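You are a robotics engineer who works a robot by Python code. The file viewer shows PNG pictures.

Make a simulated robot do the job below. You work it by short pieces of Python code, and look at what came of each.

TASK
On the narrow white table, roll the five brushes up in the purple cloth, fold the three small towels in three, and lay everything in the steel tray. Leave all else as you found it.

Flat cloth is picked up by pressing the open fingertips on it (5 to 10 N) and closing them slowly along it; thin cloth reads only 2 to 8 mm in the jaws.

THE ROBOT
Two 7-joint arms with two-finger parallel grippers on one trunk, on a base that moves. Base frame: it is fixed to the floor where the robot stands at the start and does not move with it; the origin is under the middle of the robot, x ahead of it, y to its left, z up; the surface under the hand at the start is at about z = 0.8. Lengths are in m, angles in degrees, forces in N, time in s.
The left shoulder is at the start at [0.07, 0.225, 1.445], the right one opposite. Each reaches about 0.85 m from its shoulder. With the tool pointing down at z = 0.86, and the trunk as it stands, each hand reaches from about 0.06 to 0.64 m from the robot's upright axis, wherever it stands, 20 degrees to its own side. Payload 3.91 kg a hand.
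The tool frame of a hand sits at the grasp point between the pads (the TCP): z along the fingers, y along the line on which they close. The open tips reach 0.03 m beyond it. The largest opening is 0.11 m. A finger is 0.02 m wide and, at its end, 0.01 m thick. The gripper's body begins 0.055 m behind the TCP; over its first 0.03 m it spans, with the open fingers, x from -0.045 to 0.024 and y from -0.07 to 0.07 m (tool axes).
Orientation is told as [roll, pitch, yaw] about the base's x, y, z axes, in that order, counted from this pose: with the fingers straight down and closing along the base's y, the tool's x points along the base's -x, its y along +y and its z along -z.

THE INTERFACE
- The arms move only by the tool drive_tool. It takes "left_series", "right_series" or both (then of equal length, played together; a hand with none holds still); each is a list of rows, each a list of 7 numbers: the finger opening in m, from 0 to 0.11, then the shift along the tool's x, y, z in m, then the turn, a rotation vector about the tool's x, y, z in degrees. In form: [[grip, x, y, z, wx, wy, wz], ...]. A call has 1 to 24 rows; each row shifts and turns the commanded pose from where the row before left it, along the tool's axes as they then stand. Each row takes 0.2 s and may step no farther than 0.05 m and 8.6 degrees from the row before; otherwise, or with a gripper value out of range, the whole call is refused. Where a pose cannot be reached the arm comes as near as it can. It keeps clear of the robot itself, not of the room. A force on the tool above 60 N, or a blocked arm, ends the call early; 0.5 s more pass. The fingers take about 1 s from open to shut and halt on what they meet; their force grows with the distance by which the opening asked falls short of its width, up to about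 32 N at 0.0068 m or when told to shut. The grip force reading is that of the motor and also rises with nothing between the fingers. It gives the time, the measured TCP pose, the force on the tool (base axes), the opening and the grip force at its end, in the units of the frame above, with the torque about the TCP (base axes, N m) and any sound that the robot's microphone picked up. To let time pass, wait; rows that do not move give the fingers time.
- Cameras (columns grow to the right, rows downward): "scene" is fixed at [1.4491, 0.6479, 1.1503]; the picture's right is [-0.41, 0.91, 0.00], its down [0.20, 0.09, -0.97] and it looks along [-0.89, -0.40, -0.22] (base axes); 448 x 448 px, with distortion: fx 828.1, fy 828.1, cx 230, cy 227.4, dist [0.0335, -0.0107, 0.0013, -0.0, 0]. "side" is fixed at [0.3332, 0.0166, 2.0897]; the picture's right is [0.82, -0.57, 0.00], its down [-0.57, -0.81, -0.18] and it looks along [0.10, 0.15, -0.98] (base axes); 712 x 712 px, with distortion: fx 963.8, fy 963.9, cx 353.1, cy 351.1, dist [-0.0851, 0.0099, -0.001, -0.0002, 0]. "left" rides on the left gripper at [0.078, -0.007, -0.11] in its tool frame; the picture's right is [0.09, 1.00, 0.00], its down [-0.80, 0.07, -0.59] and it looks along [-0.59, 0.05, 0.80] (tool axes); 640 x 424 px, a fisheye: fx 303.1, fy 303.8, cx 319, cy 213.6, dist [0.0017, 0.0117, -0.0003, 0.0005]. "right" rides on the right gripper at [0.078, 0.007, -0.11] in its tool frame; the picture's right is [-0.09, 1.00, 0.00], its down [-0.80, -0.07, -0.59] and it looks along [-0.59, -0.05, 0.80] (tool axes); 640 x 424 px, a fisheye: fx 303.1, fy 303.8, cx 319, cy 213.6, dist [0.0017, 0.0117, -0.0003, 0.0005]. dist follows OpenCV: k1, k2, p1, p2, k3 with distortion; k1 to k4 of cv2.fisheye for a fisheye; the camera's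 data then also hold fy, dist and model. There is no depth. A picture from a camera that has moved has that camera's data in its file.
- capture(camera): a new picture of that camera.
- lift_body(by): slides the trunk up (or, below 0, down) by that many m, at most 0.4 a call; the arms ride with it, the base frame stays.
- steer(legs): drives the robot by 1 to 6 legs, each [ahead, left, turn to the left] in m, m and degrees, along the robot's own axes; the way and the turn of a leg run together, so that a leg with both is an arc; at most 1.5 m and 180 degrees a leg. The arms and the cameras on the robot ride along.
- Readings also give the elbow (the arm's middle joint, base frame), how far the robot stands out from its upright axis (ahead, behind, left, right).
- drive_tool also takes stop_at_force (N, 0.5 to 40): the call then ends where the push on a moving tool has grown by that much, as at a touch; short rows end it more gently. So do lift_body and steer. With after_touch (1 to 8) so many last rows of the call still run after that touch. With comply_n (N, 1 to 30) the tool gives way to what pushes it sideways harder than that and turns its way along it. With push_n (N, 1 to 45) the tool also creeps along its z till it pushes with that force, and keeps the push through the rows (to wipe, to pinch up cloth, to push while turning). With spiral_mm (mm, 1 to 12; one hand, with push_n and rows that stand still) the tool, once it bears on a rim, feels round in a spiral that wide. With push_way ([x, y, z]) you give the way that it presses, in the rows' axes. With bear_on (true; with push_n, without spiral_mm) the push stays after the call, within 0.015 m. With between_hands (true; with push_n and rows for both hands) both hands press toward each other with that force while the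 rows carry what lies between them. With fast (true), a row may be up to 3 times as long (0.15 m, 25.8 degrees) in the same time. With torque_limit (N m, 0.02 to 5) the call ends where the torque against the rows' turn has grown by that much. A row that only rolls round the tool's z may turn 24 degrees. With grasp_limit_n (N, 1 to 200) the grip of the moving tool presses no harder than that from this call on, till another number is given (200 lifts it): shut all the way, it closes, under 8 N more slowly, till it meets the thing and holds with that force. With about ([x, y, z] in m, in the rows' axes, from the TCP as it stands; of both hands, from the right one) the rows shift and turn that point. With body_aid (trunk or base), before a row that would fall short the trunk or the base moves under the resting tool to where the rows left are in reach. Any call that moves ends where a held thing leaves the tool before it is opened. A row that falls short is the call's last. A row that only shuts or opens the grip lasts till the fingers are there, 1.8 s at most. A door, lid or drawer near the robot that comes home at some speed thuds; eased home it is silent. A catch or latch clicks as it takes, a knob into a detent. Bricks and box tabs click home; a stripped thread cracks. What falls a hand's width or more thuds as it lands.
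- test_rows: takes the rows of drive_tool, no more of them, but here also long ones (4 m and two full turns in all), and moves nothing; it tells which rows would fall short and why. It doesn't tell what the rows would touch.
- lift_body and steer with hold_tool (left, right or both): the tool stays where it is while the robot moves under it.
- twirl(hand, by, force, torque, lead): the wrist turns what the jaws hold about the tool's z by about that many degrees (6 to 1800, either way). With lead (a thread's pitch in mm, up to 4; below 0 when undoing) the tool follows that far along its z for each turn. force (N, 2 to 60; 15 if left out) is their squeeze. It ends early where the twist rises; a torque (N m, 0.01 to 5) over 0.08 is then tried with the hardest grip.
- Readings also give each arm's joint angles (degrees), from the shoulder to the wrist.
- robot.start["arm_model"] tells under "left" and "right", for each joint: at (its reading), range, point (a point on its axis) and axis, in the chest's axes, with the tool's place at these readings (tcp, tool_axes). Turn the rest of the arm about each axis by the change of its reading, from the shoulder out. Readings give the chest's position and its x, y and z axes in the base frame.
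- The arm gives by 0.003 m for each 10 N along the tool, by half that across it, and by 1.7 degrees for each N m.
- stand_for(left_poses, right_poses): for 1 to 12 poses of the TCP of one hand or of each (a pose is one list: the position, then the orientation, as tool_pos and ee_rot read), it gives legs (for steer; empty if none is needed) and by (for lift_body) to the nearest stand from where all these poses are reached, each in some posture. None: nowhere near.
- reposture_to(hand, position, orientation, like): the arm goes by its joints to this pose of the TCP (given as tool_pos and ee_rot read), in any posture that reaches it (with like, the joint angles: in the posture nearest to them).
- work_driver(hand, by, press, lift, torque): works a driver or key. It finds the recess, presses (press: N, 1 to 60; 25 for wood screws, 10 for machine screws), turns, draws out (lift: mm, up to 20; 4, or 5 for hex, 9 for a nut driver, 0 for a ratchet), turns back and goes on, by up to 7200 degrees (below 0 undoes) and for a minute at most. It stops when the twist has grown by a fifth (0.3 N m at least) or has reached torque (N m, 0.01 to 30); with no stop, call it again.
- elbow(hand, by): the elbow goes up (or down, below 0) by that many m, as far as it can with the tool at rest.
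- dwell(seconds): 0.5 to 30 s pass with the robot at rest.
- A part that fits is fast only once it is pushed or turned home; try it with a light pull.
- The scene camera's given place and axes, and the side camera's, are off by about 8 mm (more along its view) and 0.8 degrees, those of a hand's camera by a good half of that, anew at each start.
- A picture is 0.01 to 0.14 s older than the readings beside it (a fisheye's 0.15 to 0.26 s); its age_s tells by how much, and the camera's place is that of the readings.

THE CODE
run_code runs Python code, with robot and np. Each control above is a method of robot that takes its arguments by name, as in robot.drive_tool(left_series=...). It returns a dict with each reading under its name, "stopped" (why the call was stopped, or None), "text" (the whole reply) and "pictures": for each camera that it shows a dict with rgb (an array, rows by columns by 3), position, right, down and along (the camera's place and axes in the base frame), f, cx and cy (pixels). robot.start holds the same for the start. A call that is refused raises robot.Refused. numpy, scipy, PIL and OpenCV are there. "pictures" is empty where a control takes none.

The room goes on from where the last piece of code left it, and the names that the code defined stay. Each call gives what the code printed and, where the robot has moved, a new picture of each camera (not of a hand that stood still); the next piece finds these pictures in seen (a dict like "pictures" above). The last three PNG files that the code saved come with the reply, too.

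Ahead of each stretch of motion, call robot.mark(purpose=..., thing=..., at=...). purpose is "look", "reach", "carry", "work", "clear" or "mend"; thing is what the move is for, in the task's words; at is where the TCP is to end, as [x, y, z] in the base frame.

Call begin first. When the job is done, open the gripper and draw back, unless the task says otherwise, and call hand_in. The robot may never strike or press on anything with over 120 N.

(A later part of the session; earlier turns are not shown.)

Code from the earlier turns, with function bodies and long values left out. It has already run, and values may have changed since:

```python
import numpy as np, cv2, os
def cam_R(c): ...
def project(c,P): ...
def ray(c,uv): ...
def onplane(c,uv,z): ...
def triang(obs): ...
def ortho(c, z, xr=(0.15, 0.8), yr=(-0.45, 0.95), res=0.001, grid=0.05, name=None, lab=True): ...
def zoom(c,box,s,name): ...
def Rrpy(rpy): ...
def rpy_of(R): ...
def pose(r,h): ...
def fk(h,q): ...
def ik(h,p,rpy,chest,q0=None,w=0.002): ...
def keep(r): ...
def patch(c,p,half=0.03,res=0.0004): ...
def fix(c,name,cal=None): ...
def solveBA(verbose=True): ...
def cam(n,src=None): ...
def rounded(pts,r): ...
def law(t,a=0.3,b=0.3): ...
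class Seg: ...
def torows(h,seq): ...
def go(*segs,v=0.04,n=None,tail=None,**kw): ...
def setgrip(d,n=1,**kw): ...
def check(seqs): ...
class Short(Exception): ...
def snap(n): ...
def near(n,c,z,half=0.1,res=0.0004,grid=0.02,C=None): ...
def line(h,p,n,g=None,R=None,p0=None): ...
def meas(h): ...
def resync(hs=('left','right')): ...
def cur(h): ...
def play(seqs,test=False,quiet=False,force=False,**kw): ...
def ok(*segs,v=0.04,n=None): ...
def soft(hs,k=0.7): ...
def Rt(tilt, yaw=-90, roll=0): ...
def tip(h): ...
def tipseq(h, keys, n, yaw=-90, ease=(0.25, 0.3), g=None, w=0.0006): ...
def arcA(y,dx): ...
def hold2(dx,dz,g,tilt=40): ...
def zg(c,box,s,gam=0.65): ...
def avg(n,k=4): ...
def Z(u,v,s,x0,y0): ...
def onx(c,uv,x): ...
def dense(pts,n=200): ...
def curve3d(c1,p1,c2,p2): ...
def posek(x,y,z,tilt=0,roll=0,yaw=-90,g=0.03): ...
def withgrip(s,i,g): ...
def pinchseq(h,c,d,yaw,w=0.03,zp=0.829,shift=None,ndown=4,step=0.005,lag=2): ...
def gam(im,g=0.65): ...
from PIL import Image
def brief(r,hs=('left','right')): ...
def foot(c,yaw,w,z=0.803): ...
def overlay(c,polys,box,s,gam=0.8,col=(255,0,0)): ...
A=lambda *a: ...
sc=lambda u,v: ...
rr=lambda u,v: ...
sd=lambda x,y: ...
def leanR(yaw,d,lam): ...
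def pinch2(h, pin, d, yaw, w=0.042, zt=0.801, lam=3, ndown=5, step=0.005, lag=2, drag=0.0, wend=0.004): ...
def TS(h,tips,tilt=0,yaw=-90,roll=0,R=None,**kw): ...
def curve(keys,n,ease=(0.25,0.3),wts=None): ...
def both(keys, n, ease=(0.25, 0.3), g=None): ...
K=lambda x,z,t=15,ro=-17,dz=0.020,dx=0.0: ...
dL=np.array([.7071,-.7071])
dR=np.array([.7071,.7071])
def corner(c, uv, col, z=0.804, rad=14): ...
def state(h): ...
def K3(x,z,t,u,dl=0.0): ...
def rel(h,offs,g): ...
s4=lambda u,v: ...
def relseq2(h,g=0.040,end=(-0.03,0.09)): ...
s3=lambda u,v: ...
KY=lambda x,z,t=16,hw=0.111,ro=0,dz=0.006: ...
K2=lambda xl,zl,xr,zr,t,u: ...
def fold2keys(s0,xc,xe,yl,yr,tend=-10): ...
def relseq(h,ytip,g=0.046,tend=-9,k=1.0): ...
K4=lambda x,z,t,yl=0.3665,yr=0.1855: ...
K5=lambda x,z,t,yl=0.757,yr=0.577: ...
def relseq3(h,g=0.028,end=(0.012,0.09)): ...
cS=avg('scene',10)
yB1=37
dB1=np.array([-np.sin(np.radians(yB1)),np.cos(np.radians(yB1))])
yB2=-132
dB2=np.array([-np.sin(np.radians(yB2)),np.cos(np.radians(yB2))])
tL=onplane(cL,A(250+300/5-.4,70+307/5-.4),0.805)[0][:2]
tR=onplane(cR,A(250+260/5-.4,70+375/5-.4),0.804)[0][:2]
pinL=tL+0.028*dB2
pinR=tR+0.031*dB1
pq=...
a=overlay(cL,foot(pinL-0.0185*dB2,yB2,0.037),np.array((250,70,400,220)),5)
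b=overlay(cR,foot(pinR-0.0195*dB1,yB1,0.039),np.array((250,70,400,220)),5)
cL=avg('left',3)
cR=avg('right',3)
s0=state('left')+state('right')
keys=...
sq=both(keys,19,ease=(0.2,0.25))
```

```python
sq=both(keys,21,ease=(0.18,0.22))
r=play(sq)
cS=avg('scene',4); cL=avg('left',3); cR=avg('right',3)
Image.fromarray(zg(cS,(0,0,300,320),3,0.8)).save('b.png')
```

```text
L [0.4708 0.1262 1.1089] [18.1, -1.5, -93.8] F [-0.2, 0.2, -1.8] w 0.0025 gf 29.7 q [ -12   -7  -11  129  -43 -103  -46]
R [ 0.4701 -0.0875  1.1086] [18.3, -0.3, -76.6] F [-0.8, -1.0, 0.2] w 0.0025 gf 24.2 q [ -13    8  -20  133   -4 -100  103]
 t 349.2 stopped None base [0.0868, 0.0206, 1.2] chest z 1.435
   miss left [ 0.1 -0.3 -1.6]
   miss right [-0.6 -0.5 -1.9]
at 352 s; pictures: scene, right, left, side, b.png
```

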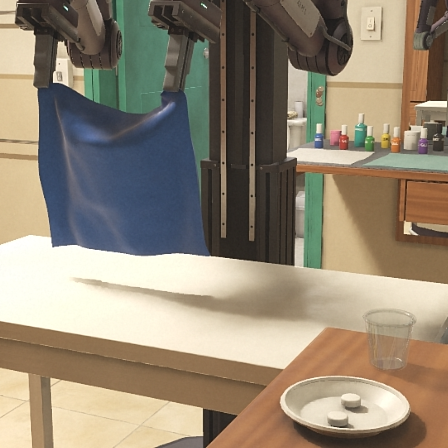

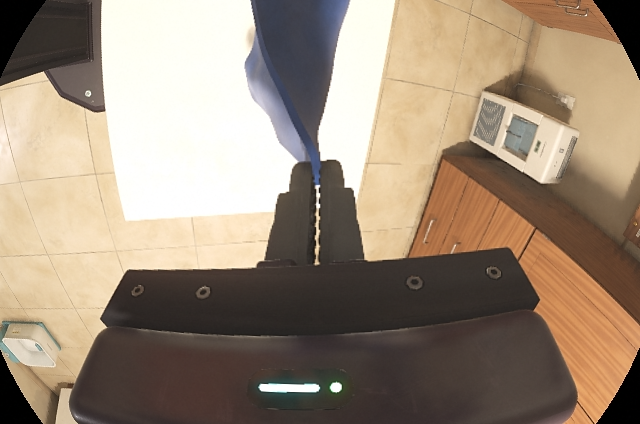

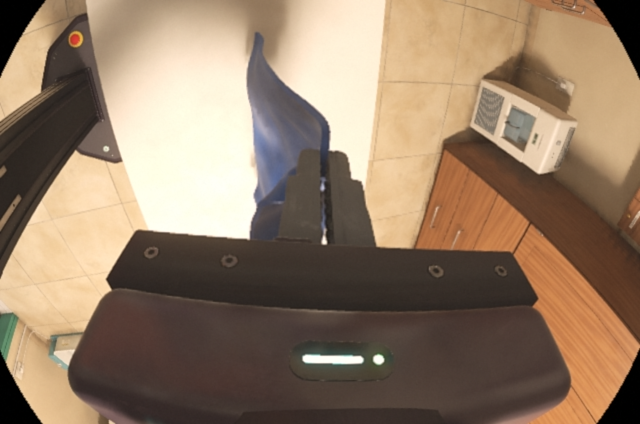

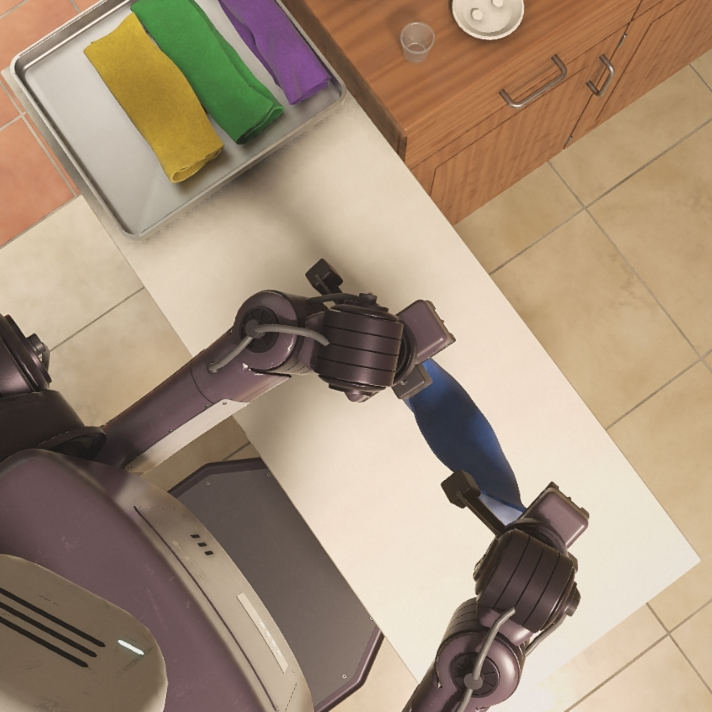

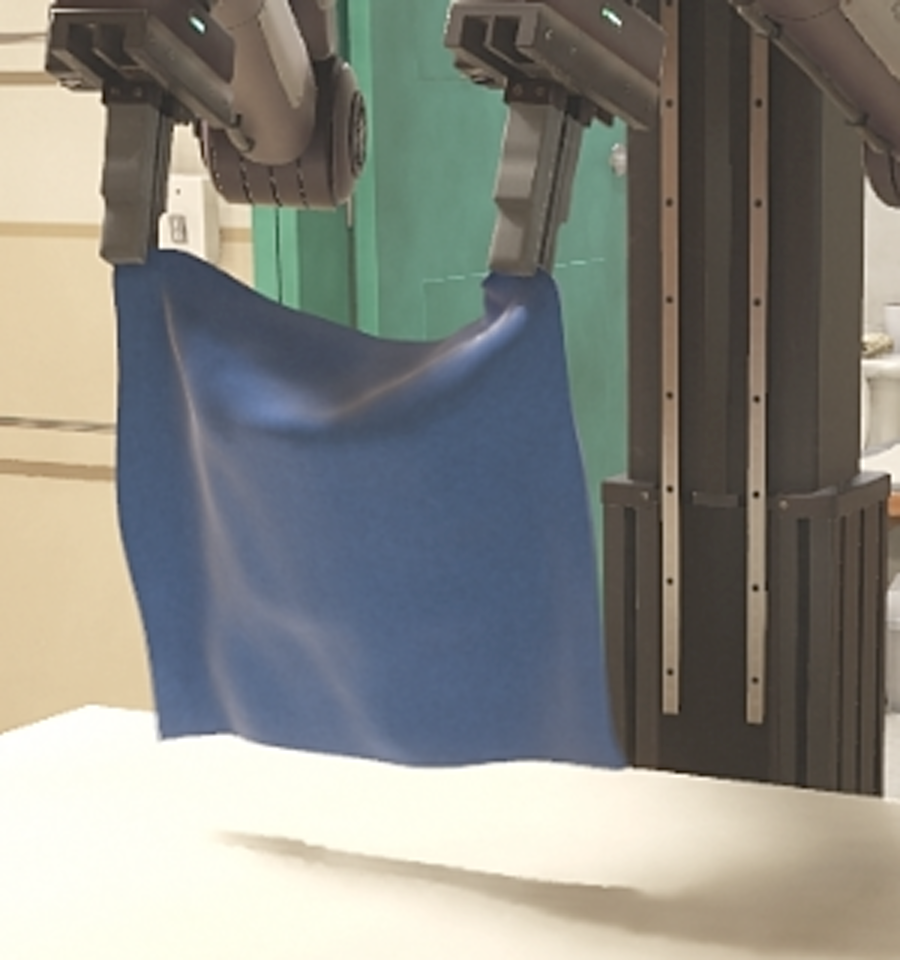

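```python
cS=avg('scene',6); cL=avg('left',4); cR=avg('right',4)
s3=lambda u,v: A((u+.5)/3-.5,(v+.5)/3-.5)
BL=triang([(cS,s3(628,769)),(cL,A(257,33))]); print('BL',BL)
for uv in [(245,66),(248,80),(247,85),(250,55)]: print('BR',uv,triang([(cS,s3(160,741)),(cR,A(*uv))]))
print([onx(cS,s3(*uv),0.48)[0].round(3).tolist() for uv in [(160,741),(230,735),(420,767),(628,769),(113,266),(170,250),(400,341),(485,285),(552,275)]])
Image.fromarray(np.hstack([zg(cL,(220,0,400,260),4,0.7),zg(cR,(220,0,400,260),4,0.7)])).save('a.png')
```

```text
BL (array([0.477715  , 0.17420781, 0.86025493]), [0.000629305415474099, 0.0006293054154741805])
BR (245, 66) (array([ 0.46963297, -0.06763793,  0.84211984]), [0.016016067606557254, 0.01601606760655736])
BR (248, 80) (array([ 0.46959187, -0.07807627,  0.84132693]), [0.0076633707097708064, 0.007663370709770791])
BR (247, 85) (array([ 0.4675039 , -0.08251181,  0.84058742]), [0.005338892654916922, 0.005338892654916837])
BR (250, 55) (array([ 0.47675646, -0.05714463,  0.84506232]), [0.02012801393909464, 0.020128013939094625])
[[0.48, -0.08, 0.845], [0.48, -0.038, 0.852], [0.48, 0.068, 0.849], [0.48, 0.176, 0.861], [0.48, -0.095, 1.075], [0.48, -0.062, 1.083], [0.48, 0.061, 1.047], [0.48, 0.105, 1.074], [0.48, 0.139, 1.079]]
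at 352 s; pictures: a.png
```

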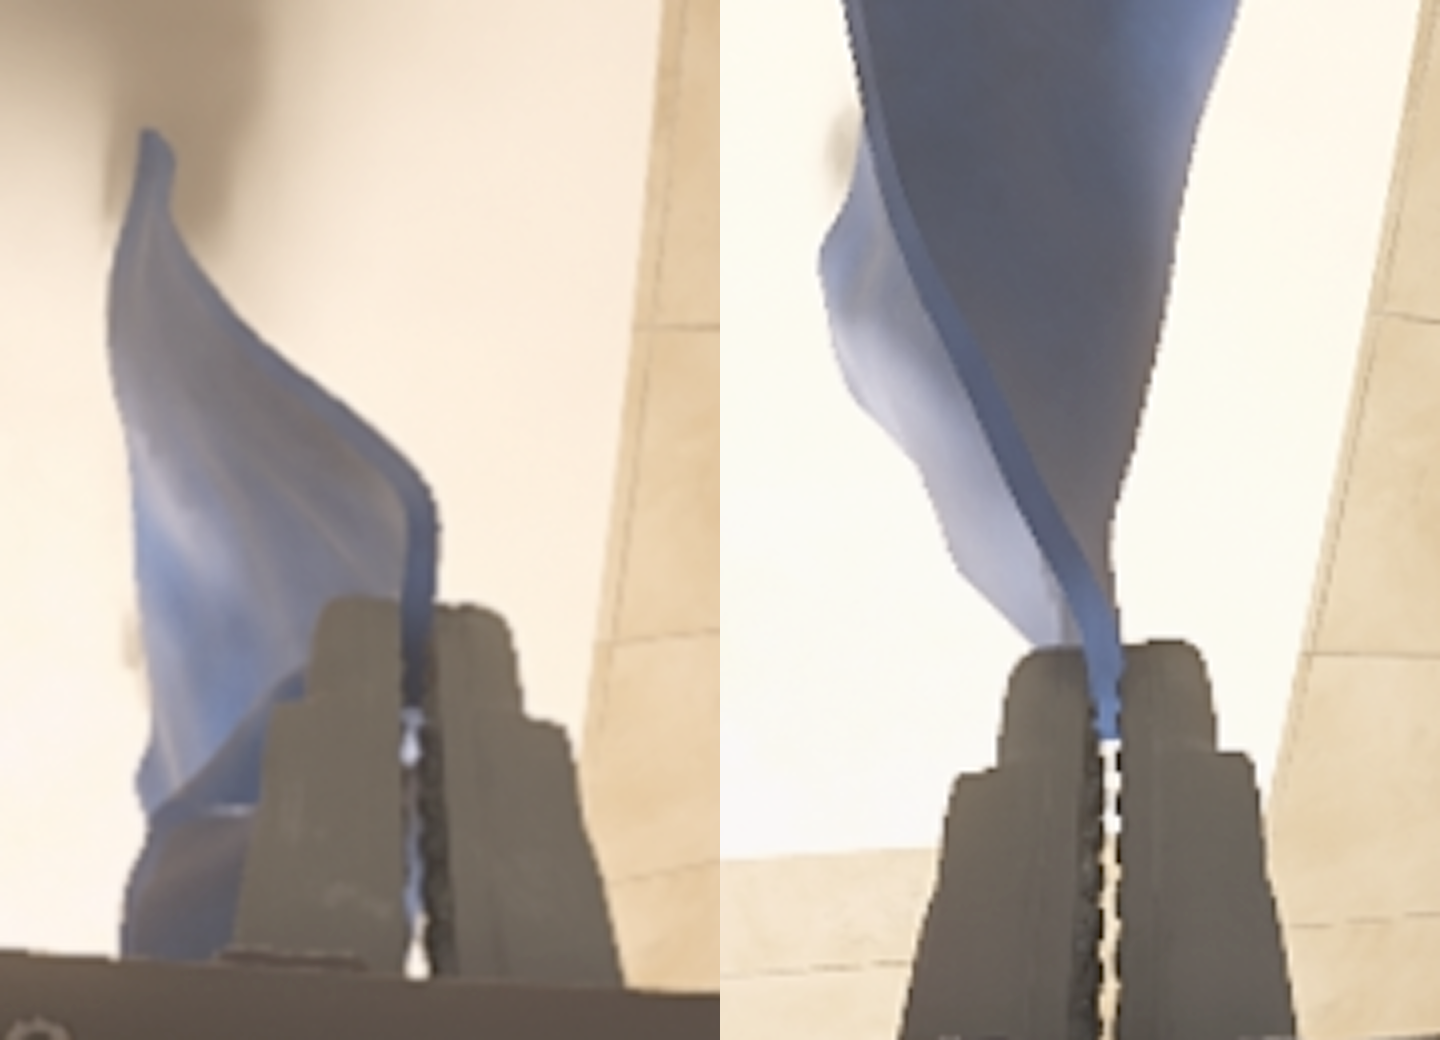

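```python
s0=state('left')+state('right'); yc=0.022
KB=lambda x,z,t=16,hw=0.1215,ro=0,dz=-0.010:[x,yc+hw,z+dz,t,-ro,-92, x,yc-hw,z,t,ro,-80]
keys=[s0,KB(0.456,1.068,hw=0.119,ro=2,dz=-0.007),KB(0.446,1.038),KB(0.473,1.019),KB(0.535,0.961),KB(0.618,0.880)]
sq=both(keys,18); print(check(sq))
robot.mark(purpose='work',thing='blue towel',at=[0.61,yc,0.905])
r=play(sq)
cS=avg('scene',4); cD=avg('side',4); cL=avg('left',3); cR=avg('right',3)
Image.fromarray(zg(cS,(0,160,300,360),4,0.8)).save('b.png')
ortho(cD,0.804,xr=(0.36,0.70),yr=(-0.18,0.22),res=0.0005,grid=0.05,name='c.png');
```

```text
every row is in reach
L [0.6096 0.1439 0.8973] [16.0, 0.5, -91.8] F [-0.4, -1.0, -2.1] w 0.0025 gf 29.5 q [ 17  13 -32  74 -29 -64 -34]
R [ 0.6081 -0.0999  0.9073] [15.5, -2.8, -80.3] F [-0.3, 0.4, 1.9] w 0.0025 gf 24.8 q [  7   5 -19  80  -3 -70 103]
 t 355.6 stopped None base [0.0868, 0.0206, 1.2] chest z 1.435
   miss left [-0.1  0.4 -1.5]
   miss right [-1.6 -0.4 -1.5]
at 356 s; pictures: scene, right, left, side, b.png, c.png
```

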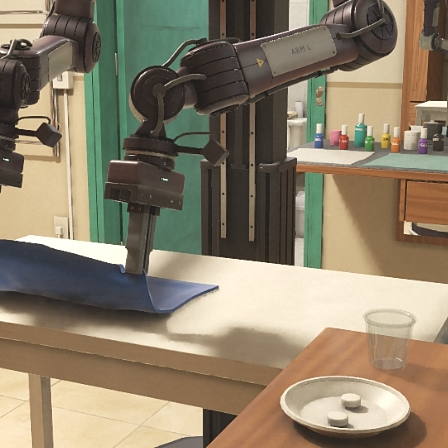

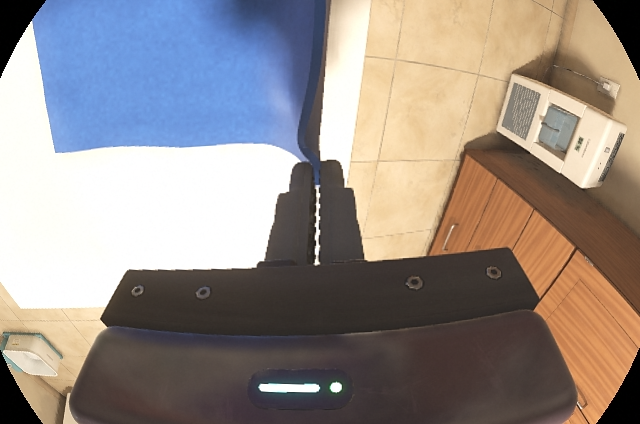

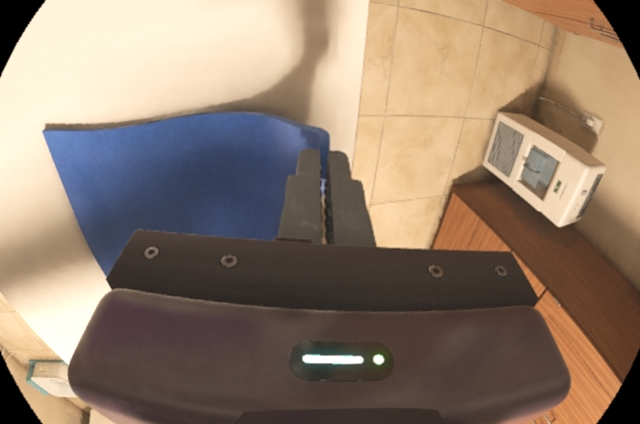

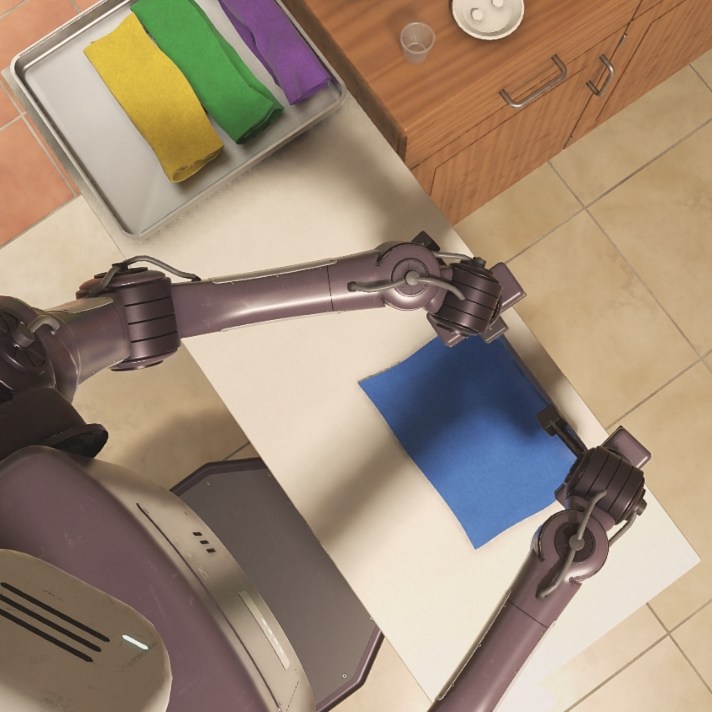

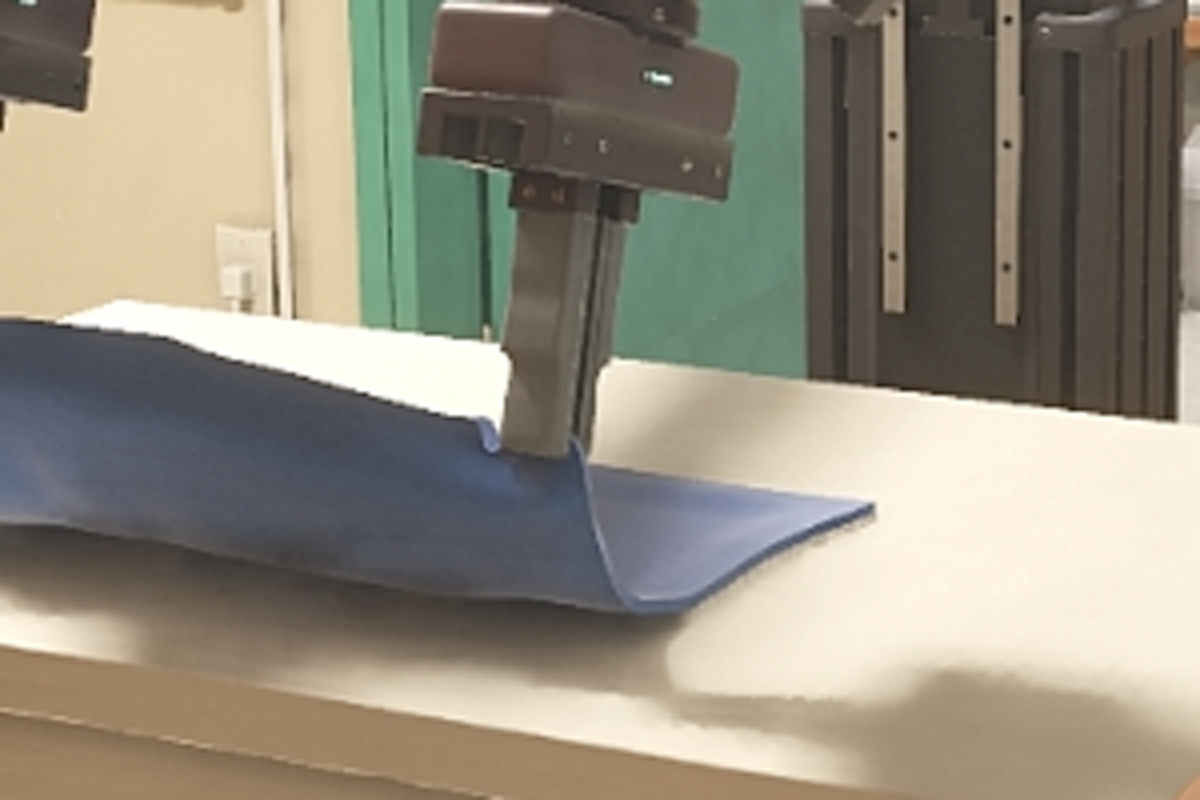

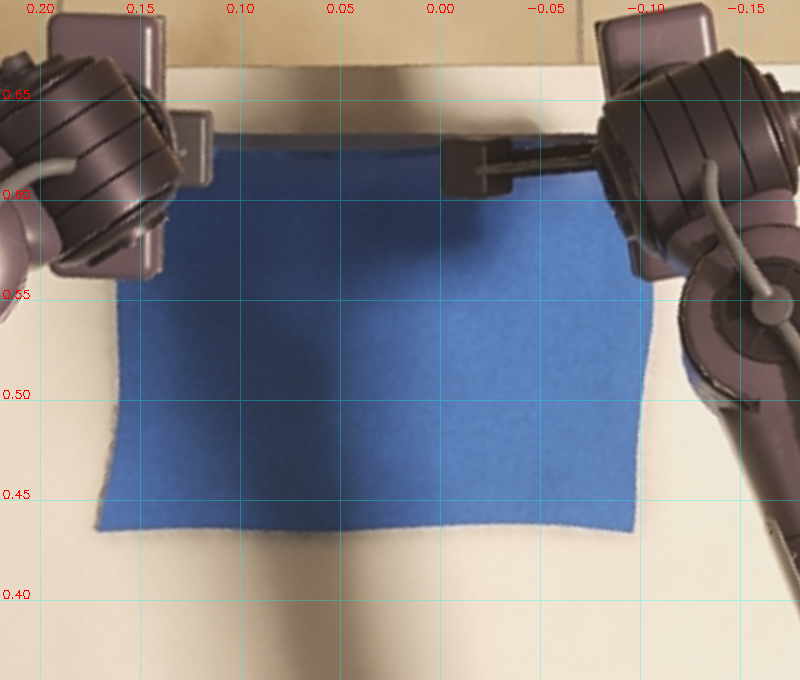

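```python
print('near corners',onplane(cL,A(43,131),0.804),onplane(cR,A(55,153),0.804))
s0=state('left')+state('right')
K2=lambda xl,zl,xr,zr,t,u:[xl,0.1435+0.001*u,zl,t,-3*u,-92, xr,-0.0995+0.002*u,zr,t,3*u,-80]
keys=[s0,K2(0.587,0.862,0.585,0.869,21,0.3),K2(0.559,0.843,0.555,0.847,28,0.7),K2(0.541,0.820,0.536,0.820,35,1)]
robot.mark(purpose='work',thing='blue towel',at=[0.521,0.023,0.845])
r=play(both(keys,9))
cS=avg('scene',4); cD=avg('side',4)
Image.fromarray(zg(cS,(0,160,300,360),4,0.8)).save('b.png')
ortho(cD,0.808,xr=(0.36,0.70),yr=(-0.18,0.22),res=0.0005,grid=0.05,name='c.png');
```

```text
near corners [[0.43271518 0.16670285 0.804     ]] [[ 0.43028645 -0.10079593  0.804     ]]
L [0.5235 0.1465 0.8431] [34.7, -1.6, -91.7] F [-0.9, 0.2, -1.7] w 0.0025 gf 29.8 q [  7  30 -60  84  12 -43 -37]
R [ 0.517  -0.0994  0.843 ] [34.7, -2.9, -81.7] F [0.0, 1.2, -0.1] w 0.0025 gf 24.7 q [-11  16 -33  86  16 -38 107]
 t 357.7 stopped None base [0.0868, 0.0206, 1.2] chest z 1.4347
   miss left [-0.3  0.7 -1.4]
   miss right [-1.8 -0.6 -1.5]
at 358 s; pictures: scene, right, left, side, b.png, c.png
```

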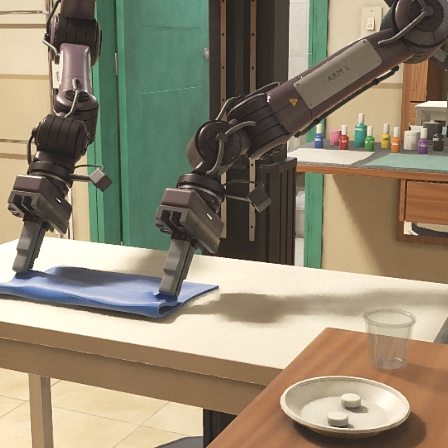

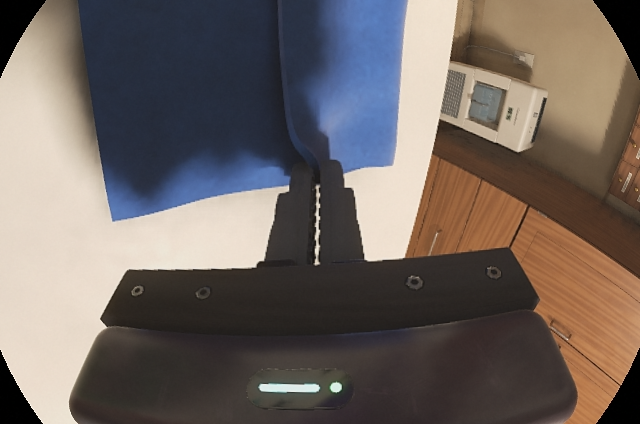

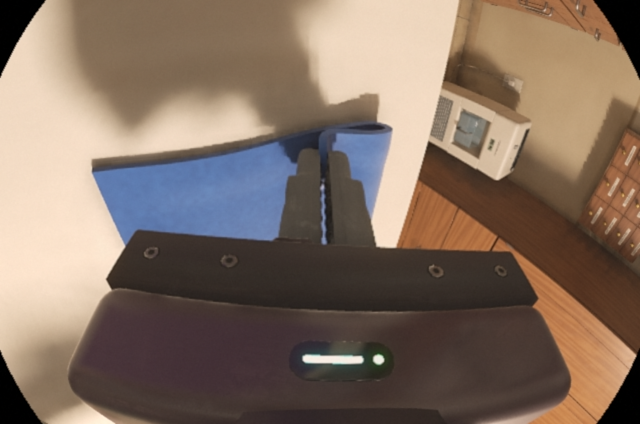

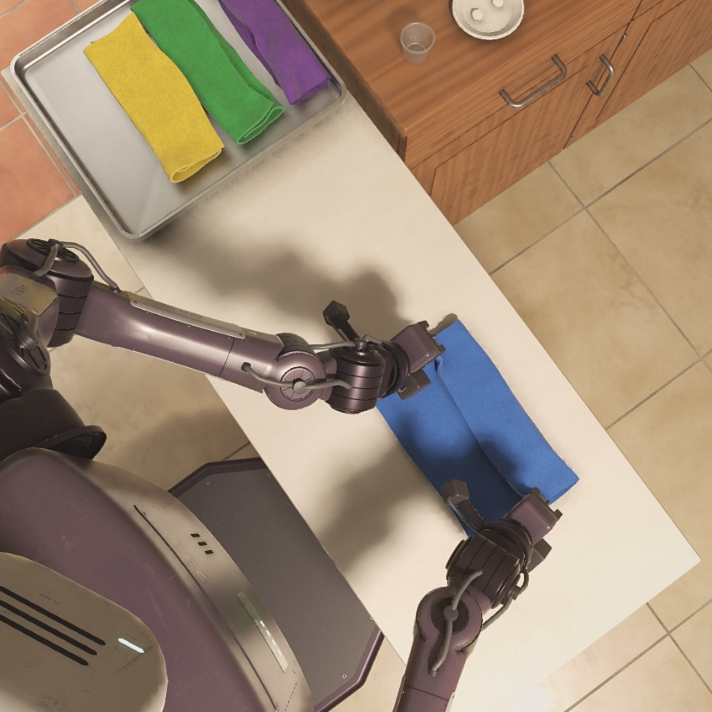

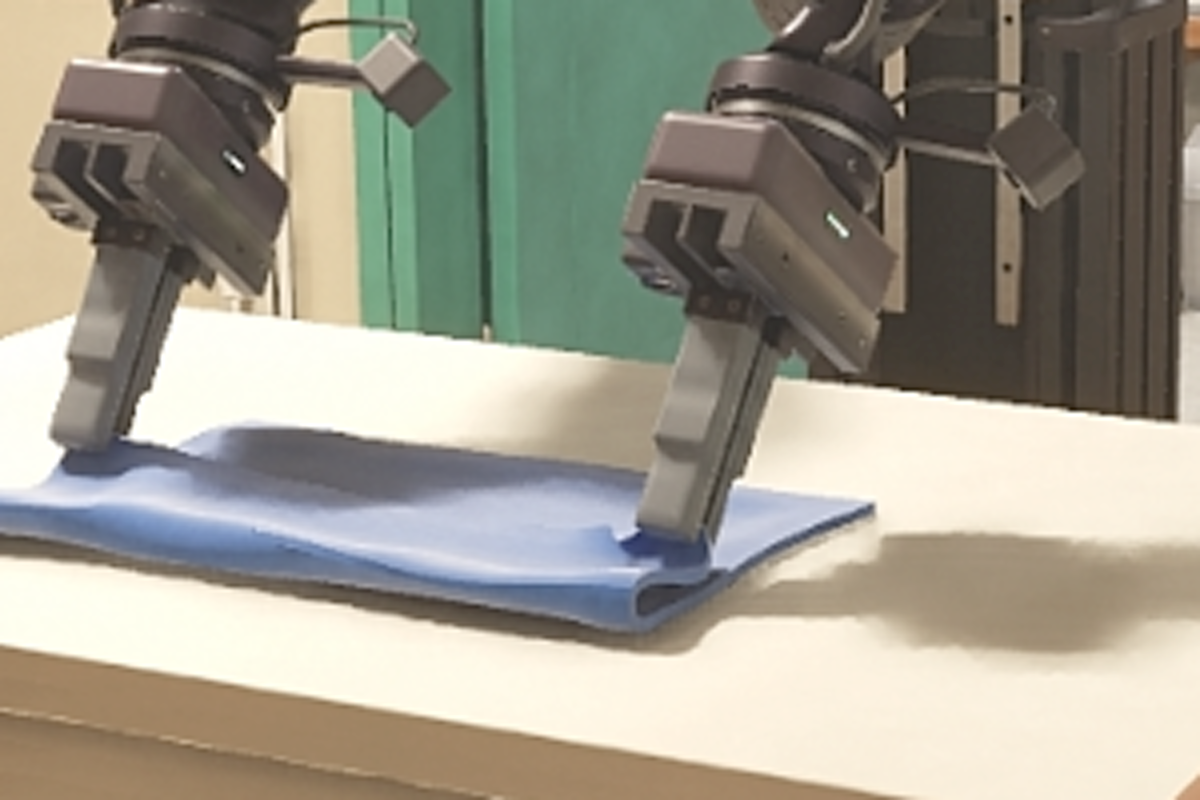

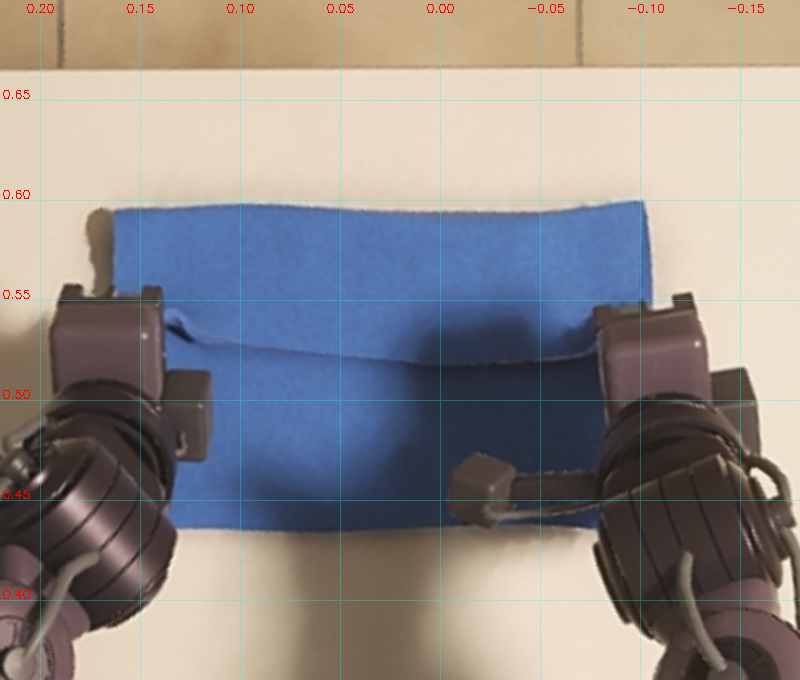

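```python
robot.mark(purpose='clear',thing='blue towel',at=[0.44,0.034,0.868])
sq=both([K2(0.541,0.820,0.536,0.820,35,1),K2(0.544,0.8205,0.543,0.8205,35,1)],1)
for h in sq: sq[h].append((sq[h][-1][0],sq[h][-1][1],0.02))
play(sq,quiet=True)
robot.mark(purpose='reach',thing='blue towel near corners',at=[0.44,0.034,0.868])
cl=np.array([0.4325,0.168])+0.012*dL; cr=np.array([0.431,-0.100])+0.012*dR
pl,_=cur('left'); pr,_=cur('right')
sL=Seg('left',[pl+[-0.025,0.004,0.028],np.r_[cl,0.868]],rpy=[0,0,-135],grip=0.040,rot=(0.2,1),r=0.03,gat=0.15)
sR=Seg('right',[pr+[-0.025,-0.002,0.028],np.r_[cr,0.868]],rpy=[0,0,-45],grip=0.040,rot=(0.2,1),r=0.03,gat=0.15)
r=go(sL,sR,v=0.025)
cS=avg('scene',4); cD=avg('side',4); cL=avg('left',4); cR=avg('right',4)
Image.fromarray(np.hstack([zg(cL,(250,90,370,210),6,0.8),zg(cR,(250,90,370,210),6,0.8)])).save('a.png')
ortho(cD,0.808,xr=(0.36,0.70),yr=(-0.18,0.22),res=0.0005,grid=0.05,name='c.png');
```

```text
L [0.4414 0.1592 0.8661] [-0.1, 0.1, -134.8] F [-0.1, 0.4, -1.1] w 0.0405 gf 0.2 q [ 10  25 -39  86 -66 -62 -34]
R [ 0.4385 -0.092   0.867 ] [0.0, 0.2, -44.9] F [0.1, -1.8, 1.5] w 0.0405 gf 0.1 q [-10   9 -18  93 -28 -79  93]
 t 362.5 stopped None base [0.0868, 0.0206, 1.2] chest z 1.4348
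   miss left [ 0.4 -0.3 -1.9]
   miss right [-1.  -0.5 -1. ]
at 363 s; pictures: scene, right, left, side, a.png, c.png
```

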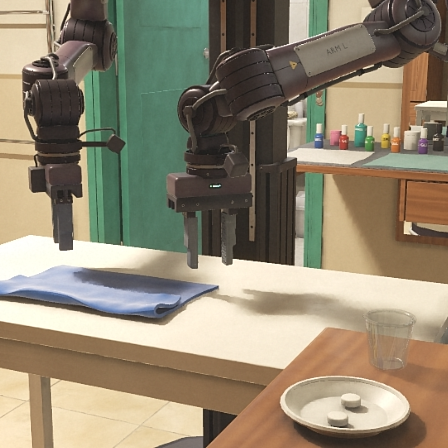

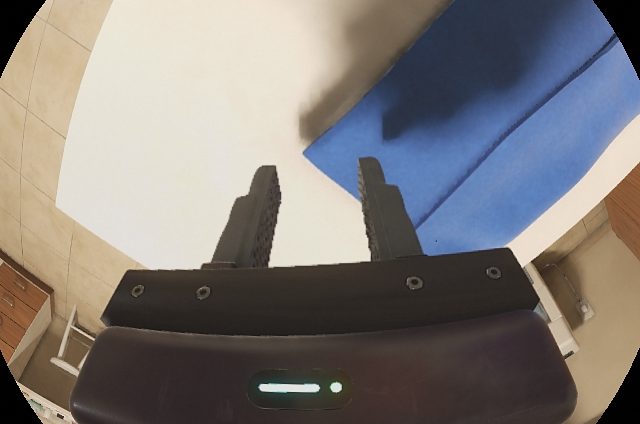

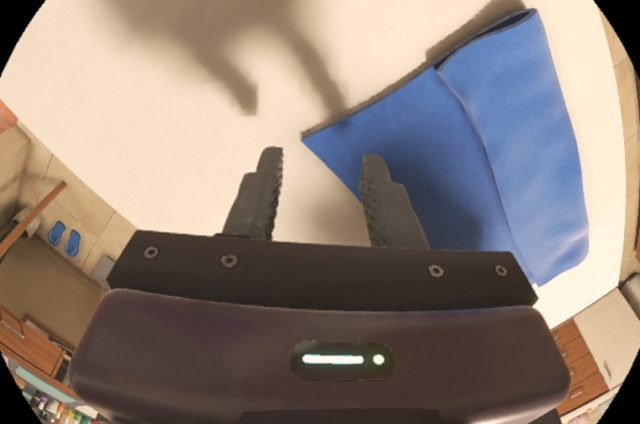

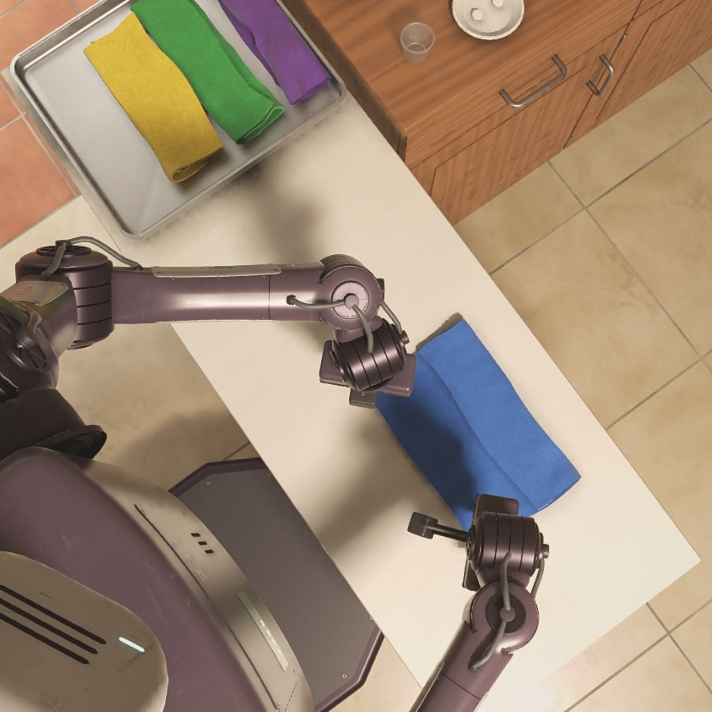

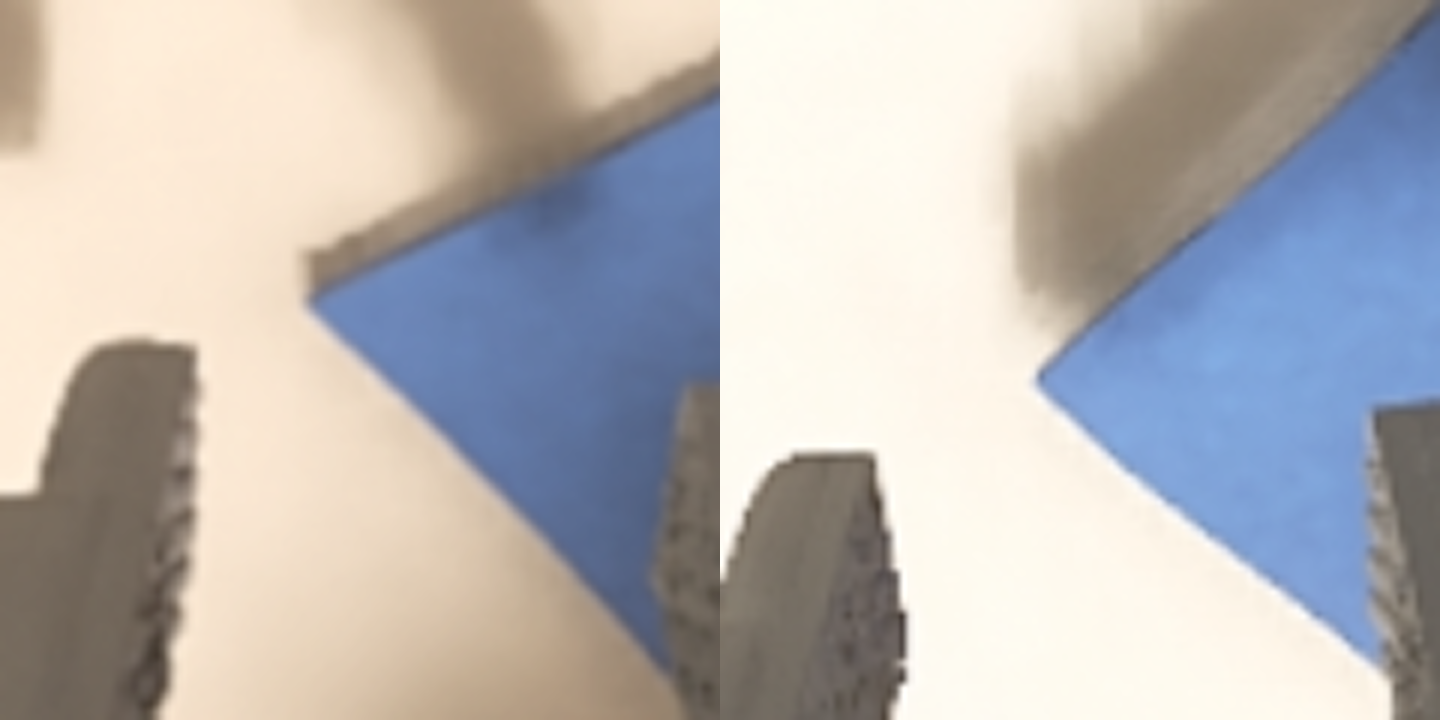

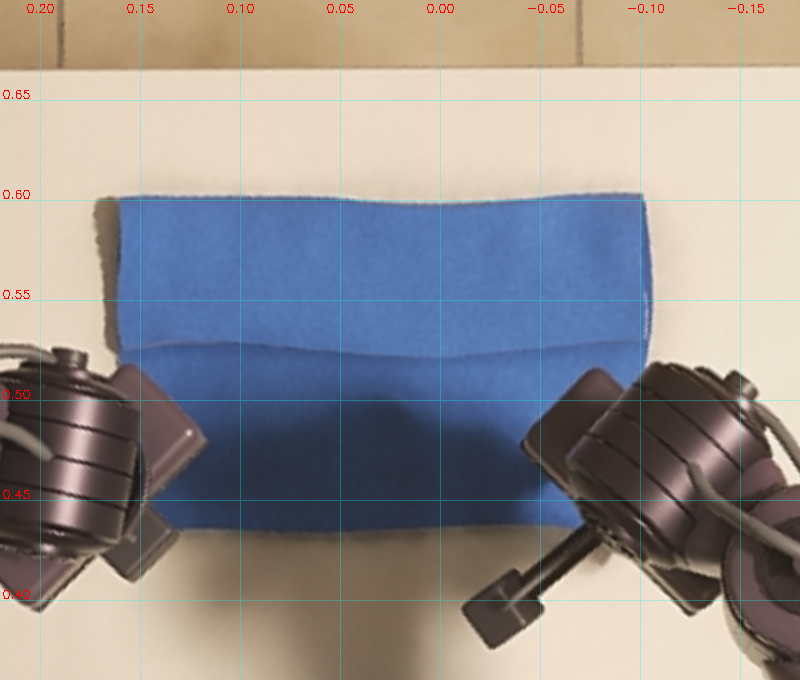

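```python
tL=onplane(cL,A(300.2,139.9),0.804)[0][:2]; tR=onplane(cR,A(301.7,152.9),0.804)[0][:2]; print(tL,tR)
pinL=tL+0.031*dL; pinR=tR+0.031*dR
pq={'left':pinch2('left',pinL,dL,-135,w=0.040,zt=0.8006,lam=4,ndown=4),'right':pinch2('right',pinR,dR,-45,w=0.040,zt=0.8008,lam=4,ndown=4)}
s0=[pinL[0]-.0014,pinL[1]+.0014,0.802,2.9,-2.8,-135,pinR[0]-.0014,pinR[1]-.0014,0.802,2.9,2.8,-45]
fq=both(fold2keys(s0,0.518,0.583,s0[1]+0.002,s0[7]-0.006),14,ease=(0.2,0.3))
t=check({h:pq[h][:4]+pq[h][-1:]+fq[h] for h in pq}); print(t); assert 'every row' in t
robot.mark(purpose='reach',thing='blue towel near corners',at=[*pinL,0.831])
r=play(pq)
if min(r['left_gripper_width'],r['right_gripper_width'])>0.0018:
    soft(['left','right']); s0=state('left')+state('right')
    robot.mark(purpose='work',thing='blue towel',at=[0.589,0.033,0.852])
    r=play(both(fold2keys(s0,0.518,0.583,s0[1]+0.001,s0[7]-0.006),14,ease=(0.2,0.3)))
cS=avg('scene',4); cD=avg('side',4); cL=avg('left',4); cR=avg('right',4)
Image.fromarray(zg(cS,(0,160,300,360),4,0.8)).save('b.png')
Image.fromarray(np.hstack([zg(cL,(200,0,420,260),3,0.7),zg(cR,(200,0,420,260),3,0.7)])).save('a.png')
ortho(cD,0.81,xr=(0.46,0.68),yr=(-0.18,0.22),res=0.0005,grid=0.05,name='c.png');
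```

```text
[0.43155495 0.16938411] [ 0.4307113  -0.09997874]
every row is in reach
L [0.4506 0.1508 0.8328] [4.3, 0.1, -135.1] F [-4.8, 2.7, 12.8] w 0.0024 gf 31.5 q [ 12  26 -46  81 -49 -54 -44]
R [ 0.448  -0.0814  0.8327] [4.0, 0.0, -44.9] F [-2.6, -2.3, 10.9] w 0.0039 gf 22.1 q [ -7  11 -23  85 -25 -69  95]
 t 366.0 stopped None base [0.0867, 0.0206, 1.2] chest z 1.4346
   miss left [0.  0.4 2.4]
   miss right [-1.7 -0.5  2.1]
L [0.5891 0.1509 0.8481] [-9.8, -2.8, -90.0] F [-0.8, -2.9, -2.9] w 0.0022 gf 31.8 q [ 36   2 -22  32 -54 -65 -26]
R [ 0.5877 -0.0873  0.8501] [-9.7, 2.7, -90.0] F [0.4, 1.3, 4.4] w 0.0037 gf 20.9 q [ 21  -6  -6  51  -8 -82 107]
 t 369.2 stopped None base [0.0868, 0.0206, 1.2] chest z 1.4344
   miss left [ 0.9 -0.8 -4.4]
   miss right [-0.5  0.  -2.4]
at 369 s; pictures: scene, right, left, side, b.png, a.png, c.png
```

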